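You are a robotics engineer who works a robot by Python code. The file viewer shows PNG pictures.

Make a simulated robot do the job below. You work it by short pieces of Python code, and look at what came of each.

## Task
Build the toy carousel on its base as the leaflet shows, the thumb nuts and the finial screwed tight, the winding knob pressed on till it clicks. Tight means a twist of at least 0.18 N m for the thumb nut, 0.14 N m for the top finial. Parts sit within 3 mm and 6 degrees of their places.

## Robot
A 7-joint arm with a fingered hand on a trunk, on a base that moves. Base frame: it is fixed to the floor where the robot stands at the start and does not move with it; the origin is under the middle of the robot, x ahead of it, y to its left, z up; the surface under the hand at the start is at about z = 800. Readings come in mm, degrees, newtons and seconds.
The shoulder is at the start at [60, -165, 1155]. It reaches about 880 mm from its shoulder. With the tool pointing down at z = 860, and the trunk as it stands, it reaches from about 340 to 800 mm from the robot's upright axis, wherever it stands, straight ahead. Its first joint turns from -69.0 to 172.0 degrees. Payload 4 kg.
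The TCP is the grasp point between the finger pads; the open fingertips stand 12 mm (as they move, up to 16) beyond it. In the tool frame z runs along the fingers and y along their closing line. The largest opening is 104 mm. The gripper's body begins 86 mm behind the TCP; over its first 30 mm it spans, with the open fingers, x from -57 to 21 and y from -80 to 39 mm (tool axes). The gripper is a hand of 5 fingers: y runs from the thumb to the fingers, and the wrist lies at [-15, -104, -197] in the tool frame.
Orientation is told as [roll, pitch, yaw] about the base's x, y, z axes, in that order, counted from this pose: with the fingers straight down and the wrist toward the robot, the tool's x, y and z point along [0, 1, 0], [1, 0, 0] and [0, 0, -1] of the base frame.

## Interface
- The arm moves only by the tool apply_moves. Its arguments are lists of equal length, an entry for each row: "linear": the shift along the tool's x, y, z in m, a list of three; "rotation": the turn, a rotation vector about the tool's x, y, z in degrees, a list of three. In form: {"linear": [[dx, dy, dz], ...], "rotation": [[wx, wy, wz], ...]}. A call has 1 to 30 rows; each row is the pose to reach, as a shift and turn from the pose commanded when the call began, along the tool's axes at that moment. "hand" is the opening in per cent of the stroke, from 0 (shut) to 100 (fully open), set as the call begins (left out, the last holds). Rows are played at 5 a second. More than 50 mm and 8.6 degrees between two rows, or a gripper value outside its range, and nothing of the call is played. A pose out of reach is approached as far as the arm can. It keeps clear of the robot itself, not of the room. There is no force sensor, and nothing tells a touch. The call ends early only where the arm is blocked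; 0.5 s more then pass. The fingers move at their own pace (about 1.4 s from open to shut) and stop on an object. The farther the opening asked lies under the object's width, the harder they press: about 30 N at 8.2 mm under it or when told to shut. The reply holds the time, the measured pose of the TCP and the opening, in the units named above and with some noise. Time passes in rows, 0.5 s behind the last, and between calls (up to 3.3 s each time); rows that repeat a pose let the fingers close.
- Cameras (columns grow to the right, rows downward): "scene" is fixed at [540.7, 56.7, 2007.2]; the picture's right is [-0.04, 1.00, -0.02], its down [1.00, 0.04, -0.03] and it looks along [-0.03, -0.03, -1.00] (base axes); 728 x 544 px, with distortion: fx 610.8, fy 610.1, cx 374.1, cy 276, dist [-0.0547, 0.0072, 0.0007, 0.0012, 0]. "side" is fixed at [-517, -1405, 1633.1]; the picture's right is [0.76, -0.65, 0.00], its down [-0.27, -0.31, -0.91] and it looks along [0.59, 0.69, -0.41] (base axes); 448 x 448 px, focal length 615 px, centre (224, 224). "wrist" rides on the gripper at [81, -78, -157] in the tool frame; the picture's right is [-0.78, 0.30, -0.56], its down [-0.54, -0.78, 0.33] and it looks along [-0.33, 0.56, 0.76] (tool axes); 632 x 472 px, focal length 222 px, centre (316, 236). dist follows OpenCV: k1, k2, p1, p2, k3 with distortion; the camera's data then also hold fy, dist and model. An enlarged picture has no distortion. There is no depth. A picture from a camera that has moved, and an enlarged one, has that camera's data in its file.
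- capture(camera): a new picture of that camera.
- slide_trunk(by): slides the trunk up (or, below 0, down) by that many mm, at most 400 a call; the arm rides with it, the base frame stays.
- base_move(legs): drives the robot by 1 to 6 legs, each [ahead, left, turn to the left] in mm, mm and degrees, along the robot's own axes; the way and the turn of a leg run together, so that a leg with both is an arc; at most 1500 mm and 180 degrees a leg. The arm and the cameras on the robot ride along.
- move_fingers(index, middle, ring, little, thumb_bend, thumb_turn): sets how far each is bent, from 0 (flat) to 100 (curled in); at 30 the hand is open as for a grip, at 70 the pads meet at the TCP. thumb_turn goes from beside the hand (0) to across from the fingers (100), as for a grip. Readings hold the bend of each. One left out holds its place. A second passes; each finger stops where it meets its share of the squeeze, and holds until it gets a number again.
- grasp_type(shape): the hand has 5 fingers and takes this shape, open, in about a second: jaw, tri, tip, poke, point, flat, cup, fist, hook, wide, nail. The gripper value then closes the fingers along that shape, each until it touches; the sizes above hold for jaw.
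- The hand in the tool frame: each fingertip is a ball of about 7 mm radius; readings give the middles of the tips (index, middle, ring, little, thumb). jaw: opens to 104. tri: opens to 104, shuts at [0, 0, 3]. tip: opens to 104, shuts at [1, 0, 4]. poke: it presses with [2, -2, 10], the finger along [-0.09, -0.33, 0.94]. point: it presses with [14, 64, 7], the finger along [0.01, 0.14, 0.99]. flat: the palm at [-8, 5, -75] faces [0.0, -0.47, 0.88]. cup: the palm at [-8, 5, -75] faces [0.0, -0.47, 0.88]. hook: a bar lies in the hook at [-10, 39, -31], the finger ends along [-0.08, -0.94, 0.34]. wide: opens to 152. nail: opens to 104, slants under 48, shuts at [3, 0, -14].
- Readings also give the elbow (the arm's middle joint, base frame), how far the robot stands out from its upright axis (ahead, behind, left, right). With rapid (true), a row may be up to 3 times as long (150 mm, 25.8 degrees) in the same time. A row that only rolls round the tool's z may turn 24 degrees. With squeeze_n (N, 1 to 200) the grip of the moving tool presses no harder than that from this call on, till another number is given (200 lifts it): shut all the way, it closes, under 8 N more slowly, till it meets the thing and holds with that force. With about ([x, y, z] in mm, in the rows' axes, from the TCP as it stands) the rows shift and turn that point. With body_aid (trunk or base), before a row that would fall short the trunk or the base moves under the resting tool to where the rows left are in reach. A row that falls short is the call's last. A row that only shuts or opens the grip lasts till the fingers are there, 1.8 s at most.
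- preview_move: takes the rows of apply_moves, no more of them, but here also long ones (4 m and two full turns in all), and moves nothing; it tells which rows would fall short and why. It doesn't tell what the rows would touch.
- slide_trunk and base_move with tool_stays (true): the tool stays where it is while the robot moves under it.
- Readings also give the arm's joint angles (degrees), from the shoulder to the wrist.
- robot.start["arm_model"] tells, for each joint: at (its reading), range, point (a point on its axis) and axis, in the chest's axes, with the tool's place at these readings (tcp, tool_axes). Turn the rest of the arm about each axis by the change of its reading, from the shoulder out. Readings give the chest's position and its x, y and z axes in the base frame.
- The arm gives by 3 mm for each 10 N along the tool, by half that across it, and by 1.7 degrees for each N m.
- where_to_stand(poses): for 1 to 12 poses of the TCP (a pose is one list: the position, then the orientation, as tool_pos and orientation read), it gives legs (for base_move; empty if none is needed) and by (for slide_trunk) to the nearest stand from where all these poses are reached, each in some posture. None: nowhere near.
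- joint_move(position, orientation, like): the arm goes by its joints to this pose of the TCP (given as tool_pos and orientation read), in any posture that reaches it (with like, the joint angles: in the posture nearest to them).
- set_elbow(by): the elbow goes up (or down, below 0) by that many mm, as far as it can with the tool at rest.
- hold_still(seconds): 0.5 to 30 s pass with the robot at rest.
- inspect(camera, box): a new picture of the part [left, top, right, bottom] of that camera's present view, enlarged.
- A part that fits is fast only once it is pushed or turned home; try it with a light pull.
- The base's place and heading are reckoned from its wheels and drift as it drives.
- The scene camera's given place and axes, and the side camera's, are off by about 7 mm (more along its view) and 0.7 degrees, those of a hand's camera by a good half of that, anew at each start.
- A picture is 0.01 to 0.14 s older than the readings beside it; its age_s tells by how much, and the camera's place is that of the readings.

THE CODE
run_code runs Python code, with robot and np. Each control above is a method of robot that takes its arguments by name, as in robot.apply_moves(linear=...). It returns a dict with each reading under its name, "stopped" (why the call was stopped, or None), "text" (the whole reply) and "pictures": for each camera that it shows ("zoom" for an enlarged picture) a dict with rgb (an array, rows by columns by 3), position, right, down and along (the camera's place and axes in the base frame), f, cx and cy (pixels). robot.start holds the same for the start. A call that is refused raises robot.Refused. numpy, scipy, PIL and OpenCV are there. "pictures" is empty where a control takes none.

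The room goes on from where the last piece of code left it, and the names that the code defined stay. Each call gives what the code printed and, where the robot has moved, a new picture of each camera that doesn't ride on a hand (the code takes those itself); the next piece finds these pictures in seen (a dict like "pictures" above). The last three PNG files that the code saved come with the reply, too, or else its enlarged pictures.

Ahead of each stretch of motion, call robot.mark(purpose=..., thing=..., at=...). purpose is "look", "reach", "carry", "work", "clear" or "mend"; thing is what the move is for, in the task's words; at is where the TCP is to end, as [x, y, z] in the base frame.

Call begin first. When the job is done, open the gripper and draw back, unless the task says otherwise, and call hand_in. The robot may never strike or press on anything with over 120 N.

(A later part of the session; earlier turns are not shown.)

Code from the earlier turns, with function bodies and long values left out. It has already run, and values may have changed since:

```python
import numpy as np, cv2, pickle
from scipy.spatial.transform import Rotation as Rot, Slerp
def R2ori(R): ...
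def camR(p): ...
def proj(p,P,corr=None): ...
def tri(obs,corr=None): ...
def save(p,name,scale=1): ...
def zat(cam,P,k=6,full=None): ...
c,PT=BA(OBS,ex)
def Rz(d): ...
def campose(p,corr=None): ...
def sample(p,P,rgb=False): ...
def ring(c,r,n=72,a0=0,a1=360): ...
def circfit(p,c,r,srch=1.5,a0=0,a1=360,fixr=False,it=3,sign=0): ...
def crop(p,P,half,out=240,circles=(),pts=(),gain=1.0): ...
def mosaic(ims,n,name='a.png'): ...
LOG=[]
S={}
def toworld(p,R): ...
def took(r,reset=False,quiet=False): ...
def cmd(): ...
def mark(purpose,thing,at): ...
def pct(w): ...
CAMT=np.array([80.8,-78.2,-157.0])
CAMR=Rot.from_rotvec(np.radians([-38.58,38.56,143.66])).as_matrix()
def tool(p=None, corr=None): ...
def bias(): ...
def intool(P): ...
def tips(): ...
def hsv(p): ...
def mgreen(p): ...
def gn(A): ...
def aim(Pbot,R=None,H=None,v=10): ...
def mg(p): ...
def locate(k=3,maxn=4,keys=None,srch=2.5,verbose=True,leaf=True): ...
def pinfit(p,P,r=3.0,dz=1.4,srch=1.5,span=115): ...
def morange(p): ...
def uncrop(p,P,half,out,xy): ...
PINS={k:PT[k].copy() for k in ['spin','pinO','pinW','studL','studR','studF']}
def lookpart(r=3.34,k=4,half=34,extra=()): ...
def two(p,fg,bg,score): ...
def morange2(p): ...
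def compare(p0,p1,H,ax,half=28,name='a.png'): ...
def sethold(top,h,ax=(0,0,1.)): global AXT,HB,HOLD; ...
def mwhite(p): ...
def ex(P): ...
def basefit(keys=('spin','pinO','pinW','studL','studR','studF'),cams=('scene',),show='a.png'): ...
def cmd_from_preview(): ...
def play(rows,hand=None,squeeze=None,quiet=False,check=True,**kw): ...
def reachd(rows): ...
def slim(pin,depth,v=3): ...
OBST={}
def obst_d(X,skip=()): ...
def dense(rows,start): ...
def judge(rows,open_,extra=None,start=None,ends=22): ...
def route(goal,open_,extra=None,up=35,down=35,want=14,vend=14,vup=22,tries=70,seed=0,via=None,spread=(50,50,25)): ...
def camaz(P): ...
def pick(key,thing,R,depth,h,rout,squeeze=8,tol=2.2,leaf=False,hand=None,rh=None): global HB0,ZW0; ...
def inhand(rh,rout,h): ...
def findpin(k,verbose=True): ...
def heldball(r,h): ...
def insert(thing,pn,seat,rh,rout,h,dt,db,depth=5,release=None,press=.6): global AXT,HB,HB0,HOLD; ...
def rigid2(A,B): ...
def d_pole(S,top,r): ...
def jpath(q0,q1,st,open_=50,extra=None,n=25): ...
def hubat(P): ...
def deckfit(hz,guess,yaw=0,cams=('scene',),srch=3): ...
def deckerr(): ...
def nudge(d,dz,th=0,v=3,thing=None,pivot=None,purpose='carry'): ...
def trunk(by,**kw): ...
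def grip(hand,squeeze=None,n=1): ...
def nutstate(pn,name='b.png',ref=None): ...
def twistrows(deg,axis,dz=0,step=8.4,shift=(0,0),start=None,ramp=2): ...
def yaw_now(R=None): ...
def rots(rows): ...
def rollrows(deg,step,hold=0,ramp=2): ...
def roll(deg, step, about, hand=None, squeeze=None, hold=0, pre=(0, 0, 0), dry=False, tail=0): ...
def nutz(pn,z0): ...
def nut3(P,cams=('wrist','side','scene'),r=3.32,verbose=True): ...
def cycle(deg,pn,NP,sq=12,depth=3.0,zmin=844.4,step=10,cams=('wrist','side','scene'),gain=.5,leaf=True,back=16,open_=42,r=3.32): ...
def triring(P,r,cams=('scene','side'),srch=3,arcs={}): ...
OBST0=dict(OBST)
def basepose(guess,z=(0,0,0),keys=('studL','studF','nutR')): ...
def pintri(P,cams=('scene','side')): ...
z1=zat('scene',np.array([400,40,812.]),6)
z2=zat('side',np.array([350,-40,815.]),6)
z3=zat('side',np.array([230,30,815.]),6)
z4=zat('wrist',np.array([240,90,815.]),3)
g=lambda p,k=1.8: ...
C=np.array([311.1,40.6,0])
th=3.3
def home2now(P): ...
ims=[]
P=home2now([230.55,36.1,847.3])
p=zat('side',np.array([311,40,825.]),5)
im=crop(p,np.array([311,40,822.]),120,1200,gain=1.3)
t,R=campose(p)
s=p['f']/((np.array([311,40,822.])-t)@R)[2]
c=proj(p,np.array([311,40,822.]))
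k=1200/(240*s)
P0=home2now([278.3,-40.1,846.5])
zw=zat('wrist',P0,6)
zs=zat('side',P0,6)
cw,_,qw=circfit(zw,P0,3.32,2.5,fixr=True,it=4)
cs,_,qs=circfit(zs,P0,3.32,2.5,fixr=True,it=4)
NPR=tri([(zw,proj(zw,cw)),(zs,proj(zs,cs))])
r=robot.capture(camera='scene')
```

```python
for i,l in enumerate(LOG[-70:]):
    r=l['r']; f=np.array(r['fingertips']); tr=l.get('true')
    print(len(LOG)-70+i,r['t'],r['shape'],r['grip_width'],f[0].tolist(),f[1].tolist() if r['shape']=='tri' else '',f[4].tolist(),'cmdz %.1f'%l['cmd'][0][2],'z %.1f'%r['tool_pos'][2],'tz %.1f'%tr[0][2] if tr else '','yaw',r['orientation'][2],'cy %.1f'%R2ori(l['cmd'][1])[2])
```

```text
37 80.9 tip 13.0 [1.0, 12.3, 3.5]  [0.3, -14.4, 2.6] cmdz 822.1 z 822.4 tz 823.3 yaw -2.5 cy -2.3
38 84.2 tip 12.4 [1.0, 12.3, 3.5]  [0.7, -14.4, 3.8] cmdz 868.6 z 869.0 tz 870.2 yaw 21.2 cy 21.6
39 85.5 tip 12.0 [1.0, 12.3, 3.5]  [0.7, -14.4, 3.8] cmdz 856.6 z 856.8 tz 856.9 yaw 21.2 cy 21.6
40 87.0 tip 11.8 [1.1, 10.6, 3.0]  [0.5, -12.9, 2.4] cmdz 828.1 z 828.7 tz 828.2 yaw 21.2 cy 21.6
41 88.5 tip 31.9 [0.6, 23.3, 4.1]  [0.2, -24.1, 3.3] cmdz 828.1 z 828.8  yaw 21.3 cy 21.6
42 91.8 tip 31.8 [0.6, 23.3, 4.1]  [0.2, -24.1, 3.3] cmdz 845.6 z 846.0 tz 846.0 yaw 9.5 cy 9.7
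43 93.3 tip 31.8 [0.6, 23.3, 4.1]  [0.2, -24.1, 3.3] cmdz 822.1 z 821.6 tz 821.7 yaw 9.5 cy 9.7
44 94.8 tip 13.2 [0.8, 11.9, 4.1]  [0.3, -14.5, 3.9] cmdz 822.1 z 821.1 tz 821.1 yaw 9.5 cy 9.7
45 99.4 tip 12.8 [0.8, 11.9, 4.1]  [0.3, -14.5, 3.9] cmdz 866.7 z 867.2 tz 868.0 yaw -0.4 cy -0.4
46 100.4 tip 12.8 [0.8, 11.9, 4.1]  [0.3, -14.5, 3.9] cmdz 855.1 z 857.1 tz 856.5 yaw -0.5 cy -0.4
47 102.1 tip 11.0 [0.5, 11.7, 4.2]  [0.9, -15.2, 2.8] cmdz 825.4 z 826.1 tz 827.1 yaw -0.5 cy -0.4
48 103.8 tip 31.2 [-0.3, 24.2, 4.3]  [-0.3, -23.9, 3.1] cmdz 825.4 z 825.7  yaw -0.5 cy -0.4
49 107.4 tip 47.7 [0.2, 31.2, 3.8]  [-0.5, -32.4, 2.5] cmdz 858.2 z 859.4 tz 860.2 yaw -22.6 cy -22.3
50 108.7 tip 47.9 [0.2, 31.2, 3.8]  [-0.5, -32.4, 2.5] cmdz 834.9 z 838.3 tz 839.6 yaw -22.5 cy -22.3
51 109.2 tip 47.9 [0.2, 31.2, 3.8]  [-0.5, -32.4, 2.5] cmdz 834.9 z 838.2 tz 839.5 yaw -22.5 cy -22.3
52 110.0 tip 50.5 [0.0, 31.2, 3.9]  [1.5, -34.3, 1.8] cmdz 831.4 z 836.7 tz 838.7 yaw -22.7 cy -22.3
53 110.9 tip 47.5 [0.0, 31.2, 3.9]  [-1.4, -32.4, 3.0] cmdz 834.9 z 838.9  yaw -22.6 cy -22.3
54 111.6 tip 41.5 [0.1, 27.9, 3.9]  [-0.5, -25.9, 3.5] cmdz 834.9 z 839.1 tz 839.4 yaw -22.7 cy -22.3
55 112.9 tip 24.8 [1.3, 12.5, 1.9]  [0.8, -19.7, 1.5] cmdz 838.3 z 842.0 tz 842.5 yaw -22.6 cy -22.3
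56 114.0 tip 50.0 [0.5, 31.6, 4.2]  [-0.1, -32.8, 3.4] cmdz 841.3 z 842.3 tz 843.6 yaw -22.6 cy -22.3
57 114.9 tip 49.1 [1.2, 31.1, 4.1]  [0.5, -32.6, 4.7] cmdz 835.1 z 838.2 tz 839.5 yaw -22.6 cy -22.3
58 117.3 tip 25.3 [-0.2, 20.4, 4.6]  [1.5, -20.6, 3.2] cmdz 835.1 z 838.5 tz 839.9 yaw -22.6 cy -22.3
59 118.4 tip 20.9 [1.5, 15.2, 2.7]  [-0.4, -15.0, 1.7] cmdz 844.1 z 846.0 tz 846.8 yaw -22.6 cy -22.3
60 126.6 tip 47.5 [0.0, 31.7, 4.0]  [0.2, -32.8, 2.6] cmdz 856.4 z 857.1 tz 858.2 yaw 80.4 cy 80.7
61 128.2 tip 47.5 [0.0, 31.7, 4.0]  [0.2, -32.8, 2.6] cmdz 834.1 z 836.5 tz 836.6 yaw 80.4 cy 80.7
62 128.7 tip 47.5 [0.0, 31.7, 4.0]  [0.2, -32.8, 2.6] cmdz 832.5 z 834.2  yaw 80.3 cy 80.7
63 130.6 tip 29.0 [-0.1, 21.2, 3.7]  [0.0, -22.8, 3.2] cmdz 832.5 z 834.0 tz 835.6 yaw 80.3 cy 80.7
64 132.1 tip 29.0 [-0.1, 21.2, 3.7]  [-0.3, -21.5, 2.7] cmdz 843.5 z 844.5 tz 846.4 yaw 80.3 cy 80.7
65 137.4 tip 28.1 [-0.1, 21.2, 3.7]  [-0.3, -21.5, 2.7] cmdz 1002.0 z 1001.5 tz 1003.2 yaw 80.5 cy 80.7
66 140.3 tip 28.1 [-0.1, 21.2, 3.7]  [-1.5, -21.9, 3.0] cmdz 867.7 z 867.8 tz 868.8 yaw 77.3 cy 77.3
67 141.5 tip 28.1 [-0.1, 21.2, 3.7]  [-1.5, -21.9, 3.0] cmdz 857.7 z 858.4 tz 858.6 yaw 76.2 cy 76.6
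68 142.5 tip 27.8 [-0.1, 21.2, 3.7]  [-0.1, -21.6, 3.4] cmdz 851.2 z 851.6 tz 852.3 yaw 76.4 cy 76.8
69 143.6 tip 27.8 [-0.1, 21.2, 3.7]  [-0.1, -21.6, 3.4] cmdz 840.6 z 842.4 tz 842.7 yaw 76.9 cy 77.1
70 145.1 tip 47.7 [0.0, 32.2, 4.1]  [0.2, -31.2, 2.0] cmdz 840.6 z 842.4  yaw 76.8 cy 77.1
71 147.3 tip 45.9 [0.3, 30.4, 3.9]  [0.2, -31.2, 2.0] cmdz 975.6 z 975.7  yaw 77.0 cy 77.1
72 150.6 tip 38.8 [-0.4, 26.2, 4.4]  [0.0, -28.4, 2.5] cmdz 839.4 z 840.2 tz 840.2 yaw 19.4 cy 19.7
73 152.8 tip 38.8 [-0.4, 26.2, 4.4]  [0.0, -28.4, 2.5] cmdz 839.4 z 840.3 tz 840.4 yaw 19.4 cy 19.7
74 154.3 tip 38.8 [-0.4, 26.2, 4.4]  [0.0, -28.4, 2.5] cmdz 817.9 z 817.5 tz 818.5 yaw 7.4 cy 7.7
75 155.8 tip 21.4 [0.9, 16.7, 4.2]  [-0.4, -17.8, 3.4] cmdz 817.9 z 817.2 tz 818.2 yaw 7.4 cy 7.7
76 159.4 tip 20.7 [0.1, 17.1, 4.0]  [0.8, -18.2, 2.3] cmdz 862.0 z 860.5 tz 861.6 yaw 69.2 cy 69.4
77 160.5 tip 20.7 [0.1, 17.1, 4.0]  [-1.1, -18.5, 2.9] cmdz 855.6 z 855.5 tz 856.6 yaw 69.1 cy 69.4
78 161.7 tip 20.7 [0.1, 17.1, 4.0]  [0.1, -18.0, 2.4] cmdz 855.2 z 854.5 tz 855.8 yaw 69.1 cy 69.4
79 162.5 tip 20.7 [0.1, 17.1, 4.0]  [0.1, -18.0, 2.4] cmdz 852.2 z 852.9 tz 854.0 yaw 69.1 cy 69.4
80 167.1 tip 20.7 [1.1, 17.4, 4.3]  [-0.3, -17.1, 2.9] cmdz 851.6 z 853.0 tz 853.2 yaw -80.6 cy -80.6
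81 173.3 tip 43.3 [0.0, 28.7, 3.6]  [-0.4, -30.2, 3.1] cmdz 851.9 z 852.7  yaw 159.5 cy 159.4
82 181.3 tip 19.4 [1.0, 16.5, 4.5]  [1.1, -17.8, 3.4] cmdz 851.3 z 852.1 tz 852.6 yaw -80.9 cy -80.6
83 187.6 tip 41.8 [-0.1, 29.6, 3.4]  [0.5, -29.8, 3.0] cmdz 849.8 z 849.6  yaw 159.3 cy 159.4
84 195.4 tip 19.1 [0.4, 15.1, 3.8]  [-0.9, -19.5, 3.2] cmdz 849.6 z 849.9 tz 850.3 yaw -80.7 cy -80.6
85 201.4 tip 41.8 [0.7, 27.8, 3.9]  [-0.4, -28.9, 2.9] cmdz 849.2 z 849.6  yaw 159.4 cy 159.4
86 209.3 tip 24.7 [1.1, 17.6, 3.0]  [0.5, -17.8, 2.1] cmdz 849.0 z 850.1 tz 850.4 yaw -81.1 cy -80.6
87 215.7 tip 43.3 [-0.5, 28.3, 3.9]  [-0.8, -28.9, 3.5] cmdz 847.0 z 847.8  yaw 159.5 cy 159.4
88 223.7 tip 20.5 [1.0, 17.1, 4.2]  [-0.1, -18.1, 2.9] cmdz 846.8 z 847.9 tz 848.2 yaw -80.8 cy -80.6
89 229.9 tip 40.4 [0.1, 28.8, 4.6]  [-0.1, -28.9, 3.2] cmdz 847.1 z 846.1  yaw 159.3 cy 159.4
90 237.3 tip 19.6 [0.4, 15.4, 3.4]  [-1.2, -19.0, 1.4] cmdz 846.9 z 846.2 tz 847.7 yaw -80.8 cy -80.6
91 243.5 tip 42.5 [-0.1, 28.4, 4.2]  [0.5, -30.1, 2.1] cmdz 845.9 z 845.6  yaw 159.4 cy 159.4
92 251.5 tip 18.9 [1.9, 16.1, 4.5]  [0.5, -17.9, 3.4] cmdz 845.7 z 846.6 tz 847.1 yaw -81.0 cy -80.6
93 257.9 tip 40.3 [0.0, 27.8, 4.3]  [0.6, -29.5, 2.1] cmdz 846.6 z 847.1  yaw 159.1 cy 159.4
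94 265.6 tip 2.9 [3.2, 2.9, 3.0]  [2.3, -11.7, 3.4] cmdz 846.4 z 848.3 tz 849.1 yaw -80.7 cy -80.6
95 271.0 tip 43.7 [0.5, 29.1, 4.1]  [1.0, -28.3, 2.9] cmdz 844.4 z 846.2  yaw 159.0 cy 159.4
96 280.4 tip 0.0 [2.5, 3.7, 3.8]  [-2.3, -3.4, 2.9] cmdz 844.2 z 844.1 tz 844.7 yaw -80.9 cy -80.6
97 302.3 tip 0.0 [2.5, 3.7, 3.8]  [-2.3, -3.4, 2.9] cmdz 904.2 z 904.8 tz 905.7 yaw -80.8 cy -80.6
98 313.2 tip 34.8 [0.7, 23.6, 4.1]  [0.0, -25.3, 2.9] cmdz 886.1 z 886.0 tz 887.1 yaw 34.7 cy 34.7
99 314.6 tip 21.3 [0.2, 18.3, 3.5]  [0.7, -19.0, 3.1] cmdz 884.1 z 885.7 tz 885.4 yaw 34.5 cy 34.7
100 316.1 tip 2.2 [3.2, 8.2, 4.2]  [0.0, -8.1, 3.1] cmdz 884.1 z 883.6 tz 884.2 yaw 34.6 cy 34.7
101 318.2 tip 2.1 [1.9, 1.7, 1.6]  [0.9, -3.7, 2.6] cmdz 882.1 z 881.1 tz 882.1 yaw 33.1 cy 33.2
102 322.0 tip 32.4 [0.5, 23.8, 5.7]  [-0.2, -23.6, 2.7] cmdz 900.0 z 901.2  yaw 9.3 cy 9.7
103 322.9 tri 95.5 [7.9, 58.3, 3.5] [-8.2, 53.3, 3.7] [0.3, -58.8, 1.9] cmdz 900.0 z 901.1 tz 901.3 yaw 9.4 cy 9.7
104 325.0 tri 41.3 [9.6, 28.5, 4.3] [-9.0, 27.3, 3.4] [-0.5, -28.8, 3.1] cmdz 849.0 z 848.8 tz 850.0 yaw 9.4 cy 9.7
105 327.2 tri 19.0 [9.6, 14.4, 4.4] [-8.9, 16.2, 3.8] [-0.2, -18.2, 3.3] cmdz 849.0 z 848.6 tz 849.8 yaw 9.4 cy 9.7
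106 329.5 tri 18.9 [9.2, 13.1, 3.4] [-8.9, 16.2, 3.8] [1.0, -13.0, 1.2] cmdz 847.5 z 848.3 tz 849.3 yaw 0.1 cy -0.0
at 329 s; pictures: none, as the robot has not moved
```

```python
OBST.update(OBST0); THING='thumb nut'
R=cmd()[1]; b=bias()[0]
tgt=np.r_[NPR[:2],847.7]-R@np.array([0,1.0,0]); c=tgt-np.r_[b[:2]*.7,1.0]
mark('mend','thumb nut',c)
cp=cmd()[0]; play([(cp,R),((cp+c)/2,R),(c,R)],hand=pct(38))
locate()
def nutfit(P,cams=('wrist','side'),r=3.32,srch=2.5,show=None,half=22):
    zs=[zat(c,P,6) for c in cams]; F=[circfit(z,P,r,srch,fixr=True,it=4) for z in zs]
    Q=tri([(z,proj(z,f[0])) for z,f in zip(zs,F)])
    F=[circfit(z,Q,r,1.0,fixr=True,it=3) for z in zs]; Q=tri([(z,proj(z,f[0])) for z,f in zip(zs,F)])
    miss=max(np.linalg.norm(f[0]-Q) for f in F)
    if show: mosaic([crop(z,Q-[0,0,3],half,480,circles=[(Q,r),(Q,13.2)],gain=1.5) for z in zs],len(zs),show)
    return Q,[round(f[2],2) for f in F],round(miss,2),zs
NPR,q,miss,zs0=nutfit(NPR,show='a.png'); print(NPR.round(1),q,miss,'in tool',intool(NPR).round(1)); print(tips().round(1)[[0,1,4]])
```

```text
t 331.2 p [281.1 -39.5 848.1] err [-1.1  1.9  1.4] [0.2 0.  0.1] w 38.3 q [56, 89, -104, 114, 13, -26, 79] 
loc n 227 0 rms 0.14 sd [0.2 0.2 0.2] true-cmd [-1.4  1.8  2. ] [-0.  0.  0.] true-cam [-0.2 -0.2  0.3] true-read [-0.3 -0.1  0.6]
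[283.  -40.9 846.7] [1.0, 0.87] 0.01 in tool [-1.3  2.2  2. ]
[[306.4 -31.1 844.9]
 [307.  -48.6 844.2]
 [254.  -39.5 845.8]]
at 331 s; pictures: scene, side, a.png
```

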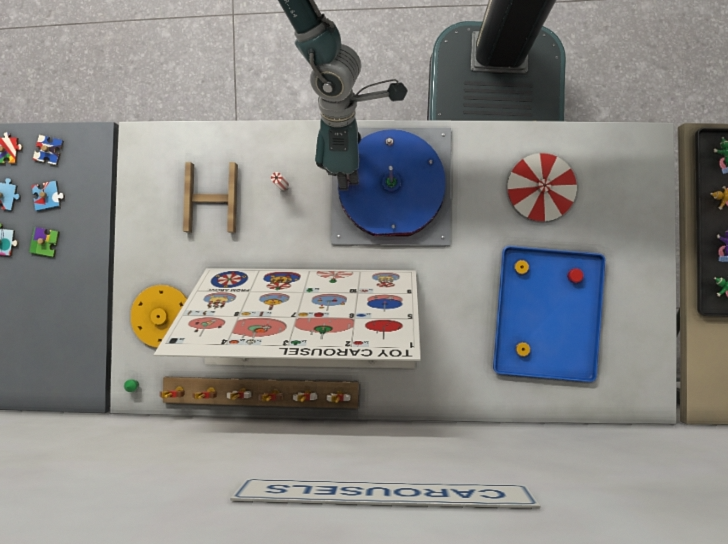

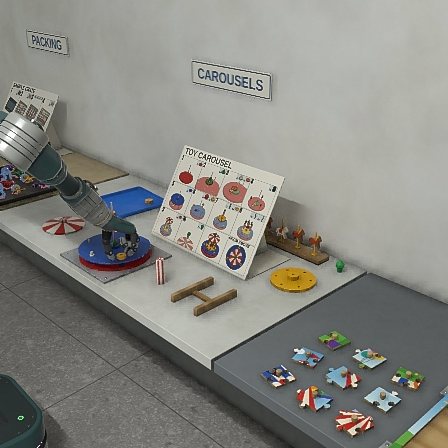

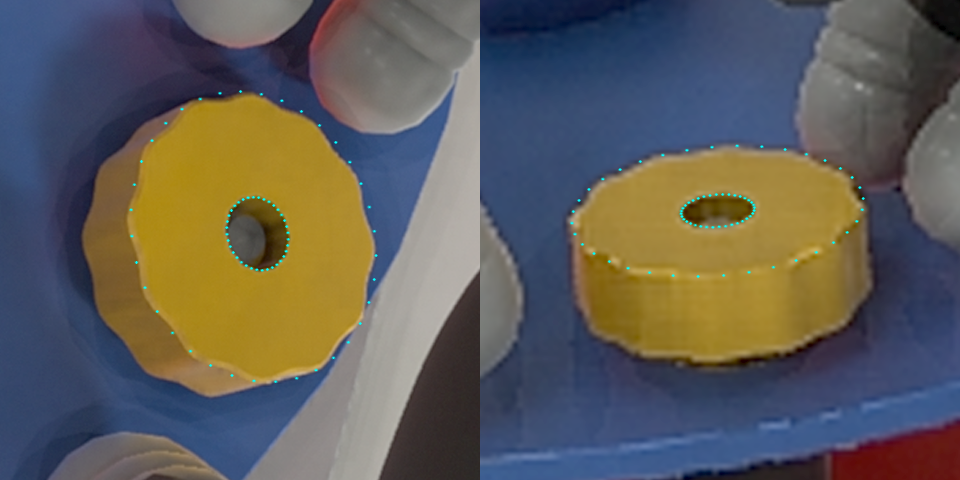

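```python
def rerr(l=None):
    l=l or LOG[-1]; tp,tR=l['true']; cp,cR=toworld(*l['cmd']); return (tp-cp).round(1),np.degrees(Rot.from_matrix(tR@cR.T).as_rotvec()).round(2)
for i in [80,82,84,86,88,90,92,104,105,106,107]: print(i,*rerr(LOG[i]))
def flute(z,P,n=12,rr=(11.5,14.2)):
    # phase of the 12 lobes from the silhouette of the yellow top, in degrees mod 30
    a=np.radians(np.arange(0,360,1.)); s=np.linspace(rr[0]-1,rr[1]+.5,50); Q=P+s[None,:,None]*np.stack([np.cos(a),np.sin(a),0*a],1)[:,None,:]
    return sample(z,Q,True)
pol0=[flute(z,NPR) for z in zs0]
mark('work','thumb nut',cmd()[0])
grip(0,22); locate(verbose=False); print('gripped',*rerr(),np.array(S['r']['fingertips'])[[0,1,4]].tolist())
N1,q,miss,zs1=nutfit(NPR); print(N1.round(1),q,miss,intool(N1).round(1))
mosaic([crop(z,N1-[0,0,3],22,480,circles=[(N1,3.32),(N1,13.2)],gain=1.5) for z in zs1],2,'a.png')
```

```text
80 [-1.1 -0.1  1.6] [-0.12  0.02 -0.1 ]
82 [-2.1  0.7  1.3] [-0.36 -0.12 -0.38]
84 [-1.2  0.1  0.7] [-0.12 -0.1  -0.15]
86 [-0.3  0.9  1.4] [-0.28 -0.3  -0.33]
88 [-1.4  0.4  1.5] [ 0.04 -0.14 -0.18]
90 [-1.6  0.2  0.8] [-0.09  0.18 -0.08]
92 [0.7 1.2 1.4] [-0.03 -0.16 -0.48]
104 [-0.2  1.6  1. ] [-0.24  0.02 -0.23]
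105 [-0.3  1.3  0.8] [-0.26 -0.01 -0.19]
106 [-0.4  0.9  1.8] [-0.03 -0.04  0.03]
107 [-1.4  1.8  2. ] [-0.02  0.02  0.04]
t 332.7 p [280.6 -39.1 848.3] err [-1.6  2.3  1.6] [0.2 0.1 0.1] w 20.2 q [56, 89, -104, 114, 13, -26, 79] 
gripped [-1.7  1.8  1.7] [-0.01  0.07  0.03] [[9.1, 16.9, 3.5], [-8.8, 18.5, 3.3], [0.8, -15.4, 3.2]]
[282.5 -41.  846.7] [1.0, 0.75] 0.03 [-1.3  2.   1.7]
at 333 s; pictures: scene, side, a.png
```

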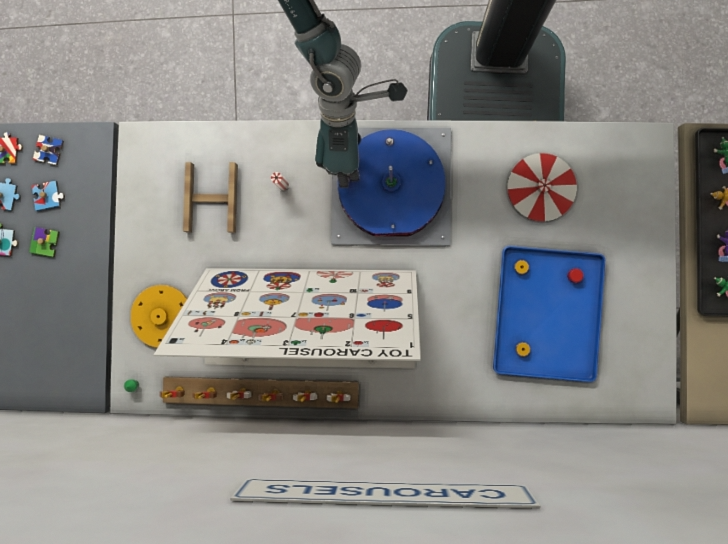

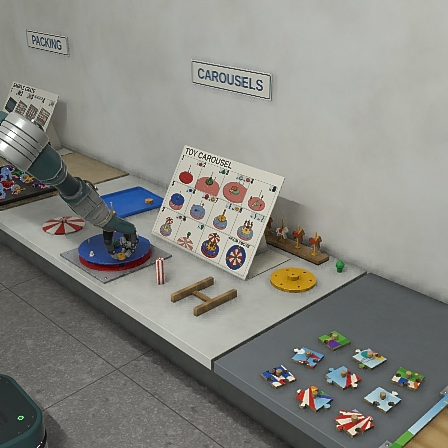

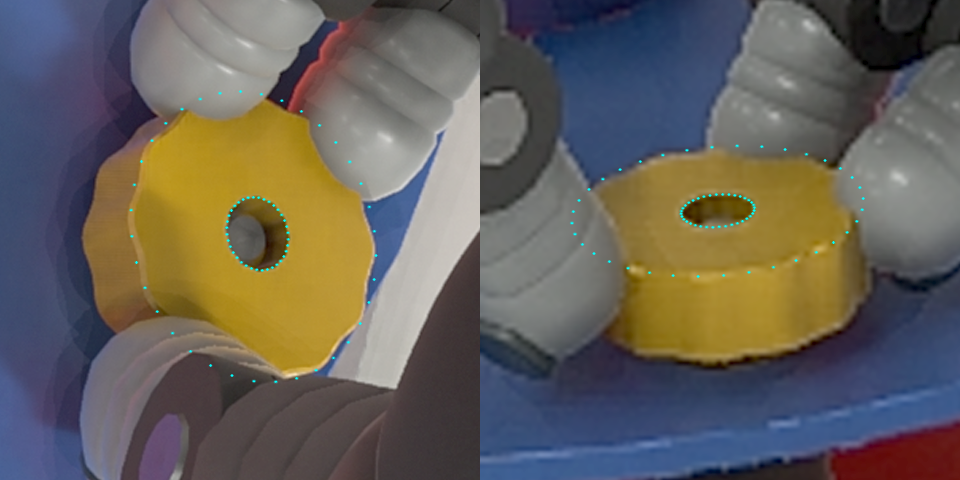

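```python
ab=intool(N1)[:2]
roll(25,6,ab,pre=(0,0,-.6)); locate(verbose=False); print('twisted',*rerr(),np.array(S['r']['fingertips'])[[0,1,4]].tolist(),S['r']['grip_width'])
N2,q,miss,zs2=nutfit(N1); print(N2.round(1),q,miss,intool(N2).round(1))
def topview(z,P,half=17,out=340):
    g=np.linspace(-half,half,out); X,Y=np.meshgrid(g,g,indexing='ij'); Q=np.stack([P[0]+X,P[1]+Y,0*X+P[2]],-1)
    im=sample(z,Q,True); return (255*(im/255.)**(1/1.5)).astype(np.uint8)
mosaic([topview(zs0[0],NPR),topview(zs1[0],N1),topview(zs2[0],N2),topview(zs0[1],NPR),topview(zs1[1],N1),topview(zs2[1],N2)],3,'a.png')
mosaic([crop(z,N2-[0,0,3],22,480,circles=[(N2,3.32),(N2,13.2)],gain=1.5) for z in zs2],2,'b.png')
```

```text
twisted [0.1 2.  1.9] [-0.27 -0.14 -0.06] [[9.9, 13.2, 2.4], [-8.8, 18.5, 3.3], [-0.5, -16.0, 1.8]] 17.7
[283.3 -41.8 846.6] [1.0, 0.8] 0.01 [-2.6  1.5  1.3]
at 334 s; pictures: scene, side, a.png, b.png
```

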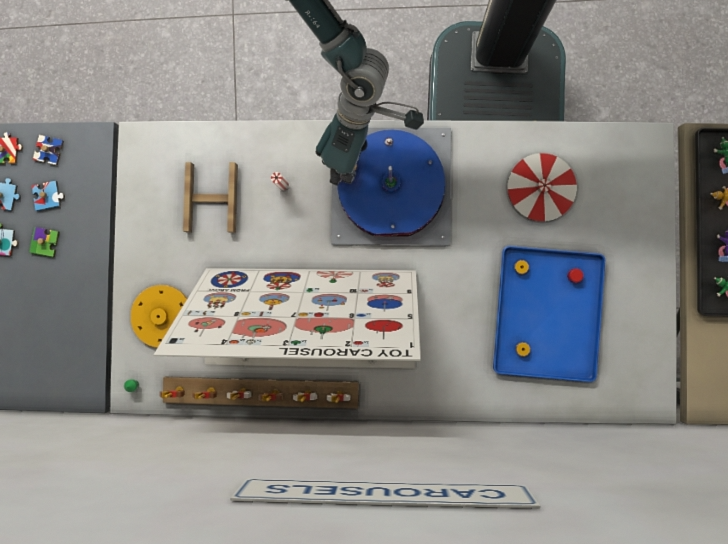

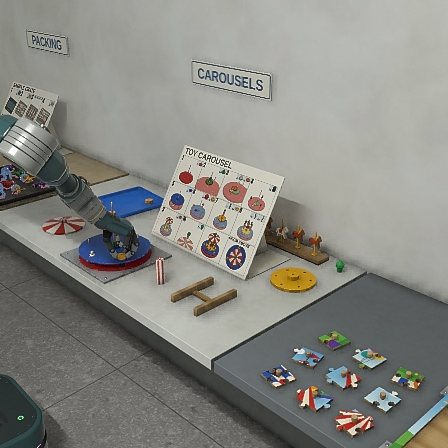

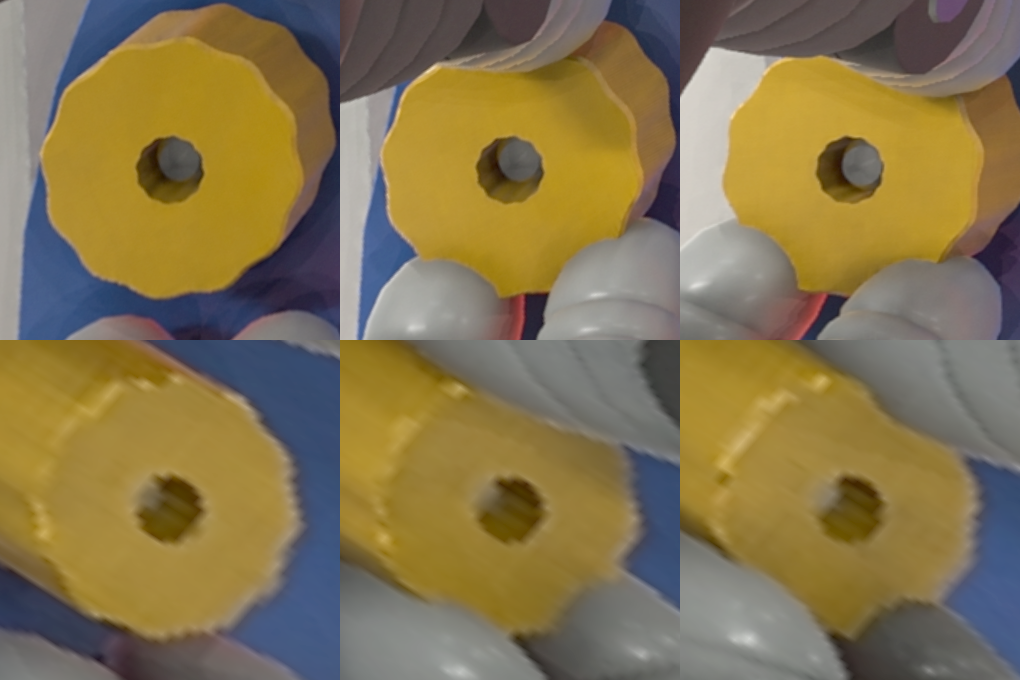

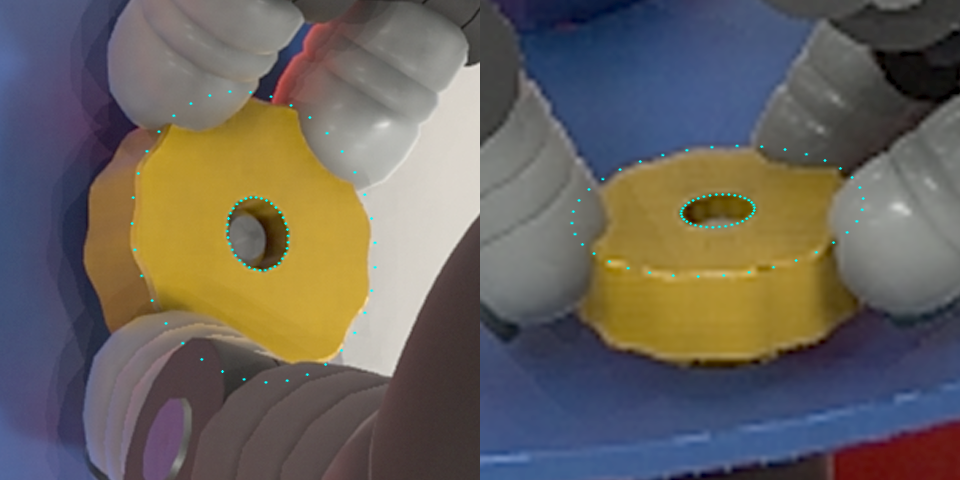

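```python
def lobes(z,P,show=False):
    # phase (deg mod 30, ccw from +x) of the 12 lobes, from the top face's edge where it is free of fingers
    a=np.radians(np.arange(0,360,1.)); s=np.linspace(10.8,14.4,73); Q=P+s[None,:,None]*np.stack([np.cos(a),np.sin(a),0*a],1)[:,None,:]
    im=cv2.GaussianBlur(sample(z,Q,True).astype(np.float32),(0,0),1.0); h=cv2.cvtColor(im.astype(np.uint8),cv2.COLOR_RGB2HSV).astype(int)
    yel=(h[...,0]>15)&(h[...,0]<35)&(h[...,1]>110)
    g=np.linalg.norm(np.gradient(im,axis=1),axis=2); j=g[:,12:62].argmax(1)+12; r=s[j]; ok=yel[:,:18].all(1)&(r>12.0)&(r<13.7)
    A=np.c_[np.ones(360),np.cos(a),np.sin(a),np.cos(12*a),np.sin(12*a)]; w=ok*1.
    for it in range(6):
        x=np.linalg.solve(A.T@(w[:,None]*A)+np.diag([0,3,3,0,0.])+1e-6*np.eye(5),A.T@(w*r)); e=r-A@x; w=ok/(1+(e/.15)**2)
    return round(float(np.degrees(np.arctan2(x[4],x[3]))/12%30),1),round(float(np.hypot(x[3],x[4])),2),int(w.sum())
print(lobes(zs0[0],NPR),lobes(zs1[0],N1),lobes(zs2[0],N2))
ab=intool(N2)[:2]
roll(25,6,ab); locate(verbose=False); print('twisted',*rerr(),np.array(S['r']['fingertips'])[[0,1,4]].tolist(),S['r']['grip_width'])
N3,q,miss,zs3=nutfit(N2); print(N3.round(1),q,miss,intool(N3).round(1),lobes(zs3[0],N3))
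mosaic([topview(zs2[0],N2,out=480),topview(zs3[0],N3,out=480)]+[crop(z,N3-[0,0,3],22,480,circles=[(N3,3.32),(N3,13.2)],gain=1.5) for z in zs3],2,'b.png')
```

```text
(23.3, 0.28, 284) (22.7, 0.26, 173) (7.4, 0.27, 149)
twisted [0.1 1.6 1.8] [-0.14 -0.16  0.03] [[9.5, 12.8, 2.6], [-8.8, 18.5, 3.3], [-0.4, -16.7, 1.7]] 17.4
[283.3 -41.7 846.6] [1.0, 0.83] 0.02 [-2.4  1.2  1.3] (12.6, 0.29, 142)
at 337 s; pictures: scene, side, b.png
```

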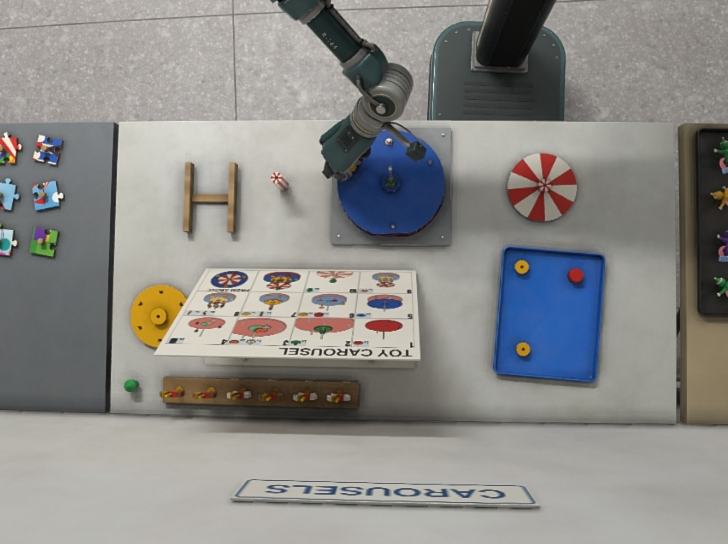

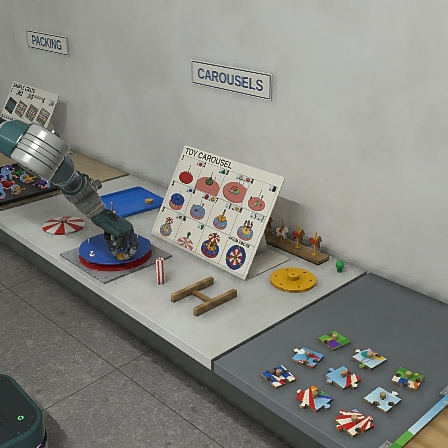

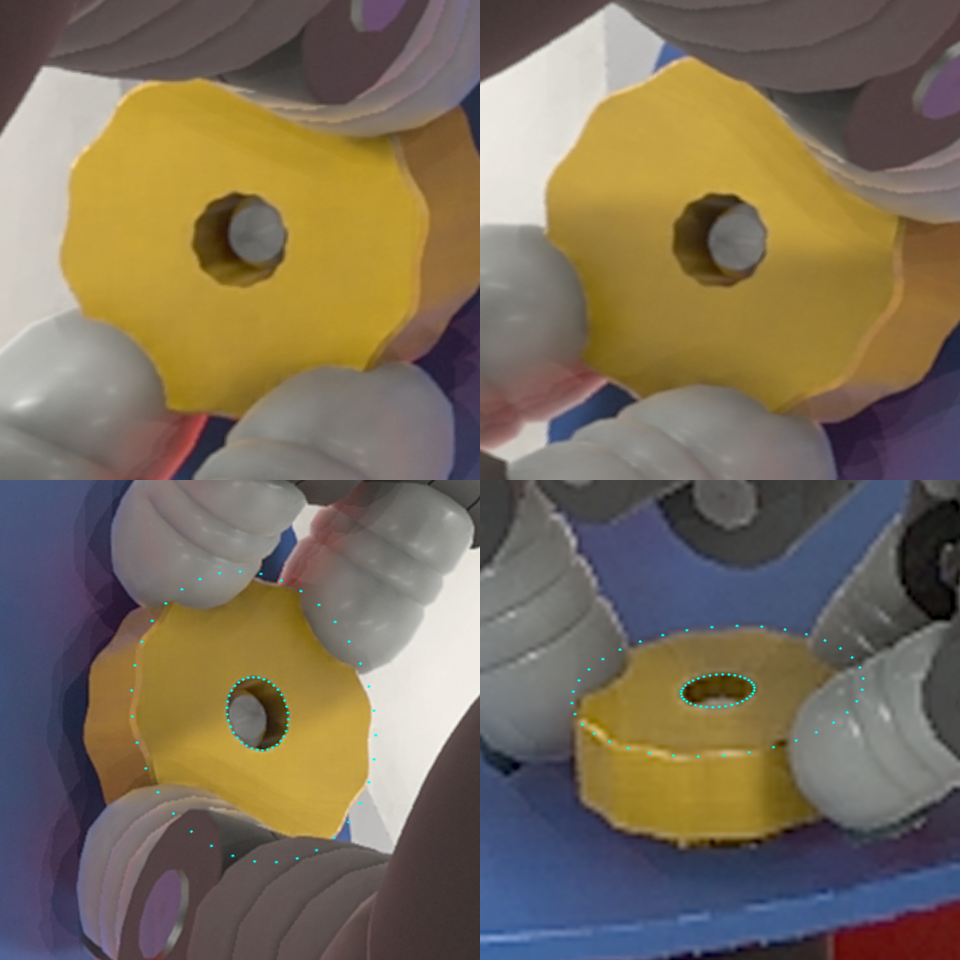

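```python
for i in range(79,95):
    l=LOG[i]; e=np.array(l['r']['tool_pos'])-l['cmd'][0]; c=np.array(l['cam']['position']); Rc=camR(l['cam']); Rt=Rc@CAMR.T; e2=c-Rt@CAMT-l['cmd'][0]
    print(i,'yaw %.0f'%R2ori(l['cmd'][1])[2],'cmd',toworld(*l['cmd'])[0].round(1),'read-cmd',e.round(1),'cam-cmd',e2.round(1),rerr(l)[0] if 'true' in l else '',np.round(l['r']['joint angles']).astype(int).tolist())
# nut geometry from the side camera: n3 in the tray
p=zat('side',PT['n3'],6); p2=zat('side',N3,6)
im=crop(p,PT['n3']-[0,0,6],18,700,circles=[(PT['n3'],3.32),(PT['n3'],13.2),(PT['n3']-[0,0,9],13.2)],gain=1.5)
im2=crop(p2,N3-[0,0,6],18,700,circles=[(N3,3.32),(N3,13.2),(N3-[0,0,9],13.2)],gain=1.5)
mosaic([im,im2],2)
```

```text
79 yaw 69 cmd [278.4 -41.6 852.2] read-cmd [-0.4 -0.7  0.7] cam-cmd [-1.   0.4  1.2] [-0.1  0.9  1.8] [71, 83, -111, 92, 136, -41, -95]
80 yaw -81 cmd [278.6 -41.1 851.6] read-cmd [-1.1  1.1  1.4] cam-cmd [-1.3  0.3  1.6] [-1.1 -0.1  1.6] [72, 70, -115, 116, 38, -86, 145]
81 yaw 159 cmd [278.5 -40.2 851.9] read-cmd [-0.7  0.8  0.8] cam-cmd [-2.   0.1  1.6]  [79, 61, -116, 79, 114, -84, -150]
82 yaw -81 cmd [278.3 -40.5 851.3] read-cmd [-1.6  1.   0.8] cam-cmd [-1.9  1.6  1.9] [-2.1  0.7  1.3] [70, 69, -113, 116, 38, -87, 145]
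83 yaw 159 cmd [278.5 -40.7 849.8] read-cmd [ 0.3  2.7 -0.2] cam-cmd [-0.9  0.5  1.2]  [78, 62, -115, 79, 113, -84, -149]
84 yaw -81 cmd [278.5 -40.7 849.6] read-cmd [-0.4  0.3  0.3] cam-cmd [-1.1 -0.4  0.1] [-1.2  0.1  0.7] [67, 69, -110, 115, 37, -87, 144]
85 yaw 159 cmd [278.9 -41.3 849.2] read-cmd [-0.8  1.   0.4] cam-cmd [-0.8  0.8  2.3]  [78, 61, -115, 78, 113, -84, -150]
86 yaw -81 cmd [278.9 -41.3 849. ] read-cmd [0.7 1.6 1.1] cam-cmd [0.1 0.2 1.7] [-0.3  0.9  1.4] [68, 69, -110, 115, 37, -87, 145]
87 yaw 159 cmd [278.6 -41.3 846.9] read-cmd [-2.   0.9  0.8] cam-cmd [-2.4 -0.9  1.3]  [76, 61, -114, 78, 113, -85, -149]
88 yaw -81 cmd [278.6 -41.3 846.7] read-cmd [-0.6  1.1  1.1] cam-cmd [-0.7  0.2  0.8] [-1.4  0.4  1.5] [66, 70, -109, 115, 37, -87, 144]
89 yaw 159 cmd [278.8 -41.  847.1] read-cmd [-0.2 -0.2 -1. ] cam-cmd [-3.  -0.7  0. ]  [74, 62, -111, 78, 112, -85, -149]
90 yaw -81 cmd [278.8 -41.  846.9] read-cmd [-0.7 -0.  -0.7] cam-cmd [-1.4  0.8  1.2] [-1.6  0.2  0.8] [66, 69, -109, 115, 37, -87, 144]
91 yaw 159 cmd [279.5 -41.3 845.9] read-cmd [-0.3  0.8 -0.3] cam-cmd [-2.2 -0.5 -0.1]  [75, 62, -111, 78, 112, -85, -149]
92 yaw -81 cmd [279.5 -41.3 845.7] read-cmd [1.1 1.5 0.9] cam-cmd [0.2 0.9 0.4] [0.7 1.2 1.4] [64, 69, -106, 114, 36, -87, 144]
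93 yaw 159 cmd [278.  -41.8 846.5] read-cmd [-1.2 -0.1  0.5] cam-cmd [ 0.4 -0.8  0.8]  [75, 62, -112, 78, 112, -85, -149]
94 yaw -81 cmd [278.  -41.8 846.3] read-cmd [1.8 4.  1.9] cam-cmd [3.3 1.3 2.3] [2.  1.7 2.8] [65, 70, -108, 115, 36, -86, 144]
at 337 s; pictures: a.png
```

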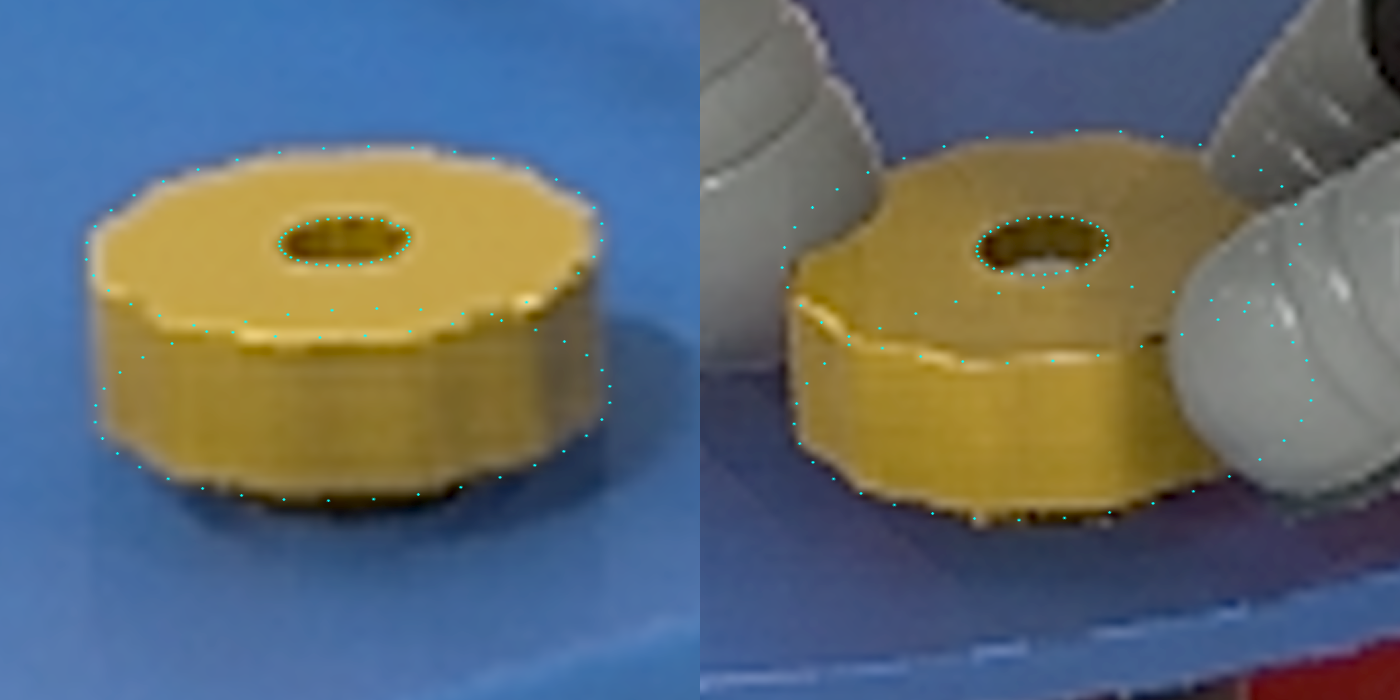

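```python
src='''
def roll2(deg,step,about,hand=None,squeeze=None,hold=0,pre=(0,0,0),drift=(0,0,0),dry=False,tail=0):
    p0,R0_=S['cmd']; A=rollrows(deg,step,hold); A+=[A[-1]]*tail; Rw=cmd()[1]; d=Rw.T@np.asarray(pre,float); e=Rw.T@np.asarray(drift,float); ab=np.array([about[0],about[1],0.])
    lin=[((d*min(1,(i+1)/max(hold,1))+e*x/deg)/1000).round(6).tolist() for i,x in enumerate(A)]
    a=dict(linear=lin,rotation=[[0,0,round(float(x),3)] for x in A],about=ab.round(2).tolist())
    t=robot.preview_move(**a)['text']
    if dry: return len(A),t.split('\\nfingertips')[0]
    if 'every row is in reach' not in t: raise RuntimeError(t.split('\\nfingertips')[0])
    if hand is not None: a['hand']=float(hand)
    if squeeze is not None: a['squeeze_n']=squeeze
    r=robot.apply_moves(**a); S['cmd']=(p0+R0_@(ab+d+e-Rz(deg)@ab),R0_@Rz(deg)); took(r,quiet=not r['stopped'])
    if r['stopped'] or 'out of reach' in r['text']: print(r['text']); S['cmd']=(cmd_from_preview(),S['m'][1]); raise RuntimeError('stopped')
    return r
AB=np.array([0,1.0,0])
def axis_cmd(): p,R=cmd(); return p+R@AB
def ft(): return np.array(S['r']['fingertips'])[[0,1,4]].tolist()
def report(N,tag='',show='b.png',leaf=True,cams=('wrist','side')):
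    locate(verbose=False,leaf=leaf); Q,q,miss,zs=nutfit(N,cams=cams); lb=lobes(zs[0],Q)
    print(tag,'yaw %.0f'%yaw_now(),'err',*rerr(),'nut',Q.round(2),q,miss,'in tool',intool(Q).round(1),'lobes',lb,'w',S['r']['grip_width'],ft())
    if show: mosaic([crop(z,Q-[0,0,3],24,420,circles=[(Q,3.32),(Q,13.2)],gain=1.5) for z in zs],len(zs),show)
    if min(q)<.45 or miss>.5 or np.linalg.norm(Q-N)>4.5: raise RuntimeError('doubtful measurement')
    return Q,lb
'''
open('lib21.py','w').write(src); exec(src)
print(axis_cmd(),yaw_now())
want=np.array([283.3+.9,-41.7-.3,845.9]); pre=want-axis_cmd(); print(pre)
print(roll2(-180,16,AB,hold=2,pre=pre,dry=True))
mark('work','thumb nut',want)
roll2(-180,16,AB,hand=pct(42),hold=2,pre=pre*[1,1,0]+[0,0,0])
print(S['r']['joint angles'],S['r']['elbow'])
locate(leaf=False,verbose=False)
N4,q,miss,zs=nutfit(N3,cams=('side','scene')) if False else (N3,0,0,0)
zw=zat('wrist',N3,6); c,_,q=circfit(zw,N3,3.32,3,fixr=True,it=4); print('wrist sees nut',c.round(1),q,'in tool',intool(c).round(1),lobes(zw,c),ft())
zs=zat('side',N3,6)
mosaic([crop(zw,c-[0,0,3],26,420,circles=[(c,3.32),(c,13.2)],gain=1.5),crop(zs,N3-[0,0,3],36,420,circles=[(N3,3.32),(N3,13.2)],gain=1.5)],2,'b.png')
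```

```text
[284.86 -41.67 846.1 ] -49.699999999999996
[-0.66 -0.33 -0.2 ]
(16, 'every row is in reach')
[65.0, 66.7, -98.3, 75.4, 119.8, -79.3, -132.0] [93.9, -144.7, 1220.3]
wrist sees nut [282.8 -43.8 846.6] 1.0 in tool [0.4 0.5 0.7] (12.3, 0.29, 264) [[8.9, 27.5, 4.3], [-8.2, 28.0, 3.1], [-0.1, -28.3, 3.0]]
at 343 s; pictures: scene, side, b.png
```

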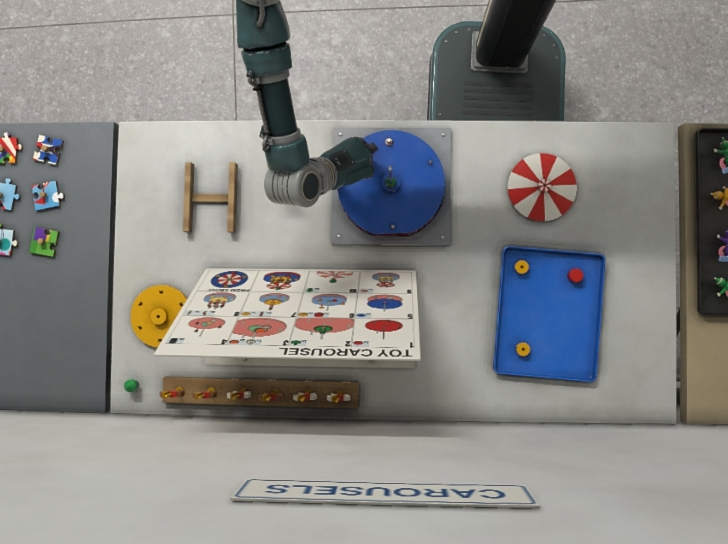

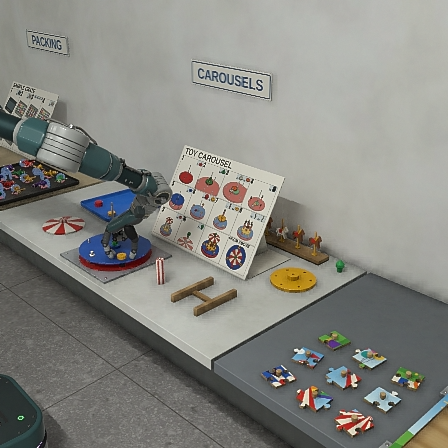

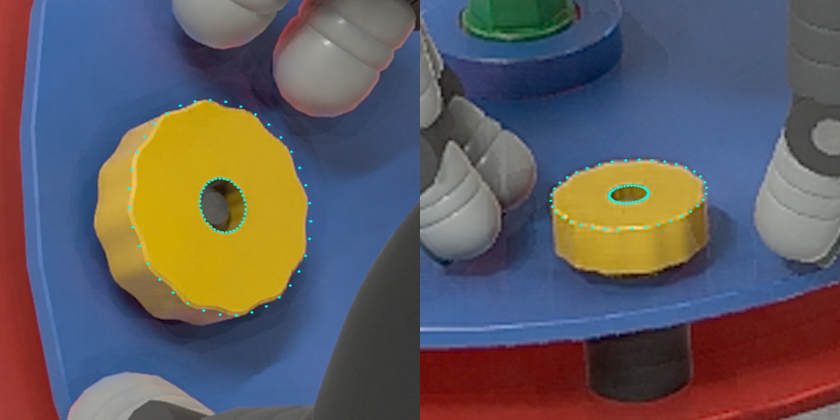

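```python
mark('work','thumb nut',axis_cmd()+[-1.5,1,0])
roll2(105,8.5,AB,hand=0,squeeze=9,hold=4,drift=(-1.5,.8,-.2))
N4,lb=report(N3+[-1,.5,-.3],'half')
```

```text
half yaw 25 err [-0.7 -1.7  1.6] [-0.11  0.    0.06] nut [282.39 -40.9  847.5 ] [0.47, 0.5] 1.16 in tool [ 1.7  2.2 -0. ] lobes (5.6, 0.28, 18) w 15.7 [[8.9, 16.0, 3.4], [-8.1, 9.7, 2.0], [-2.2, -15.5, 2.6]]
Traceback (most recent call last):
  File "code135", line 3, in <module>
    N4,lb=report(N3+[-1,.5,-.3],'half')
          ~~~~~~^^^^^^^^^^^^^^^^^^^^^^^
RuntimeError: doubtful measurement
at 348 s; pictures: scene, side, b.png
```

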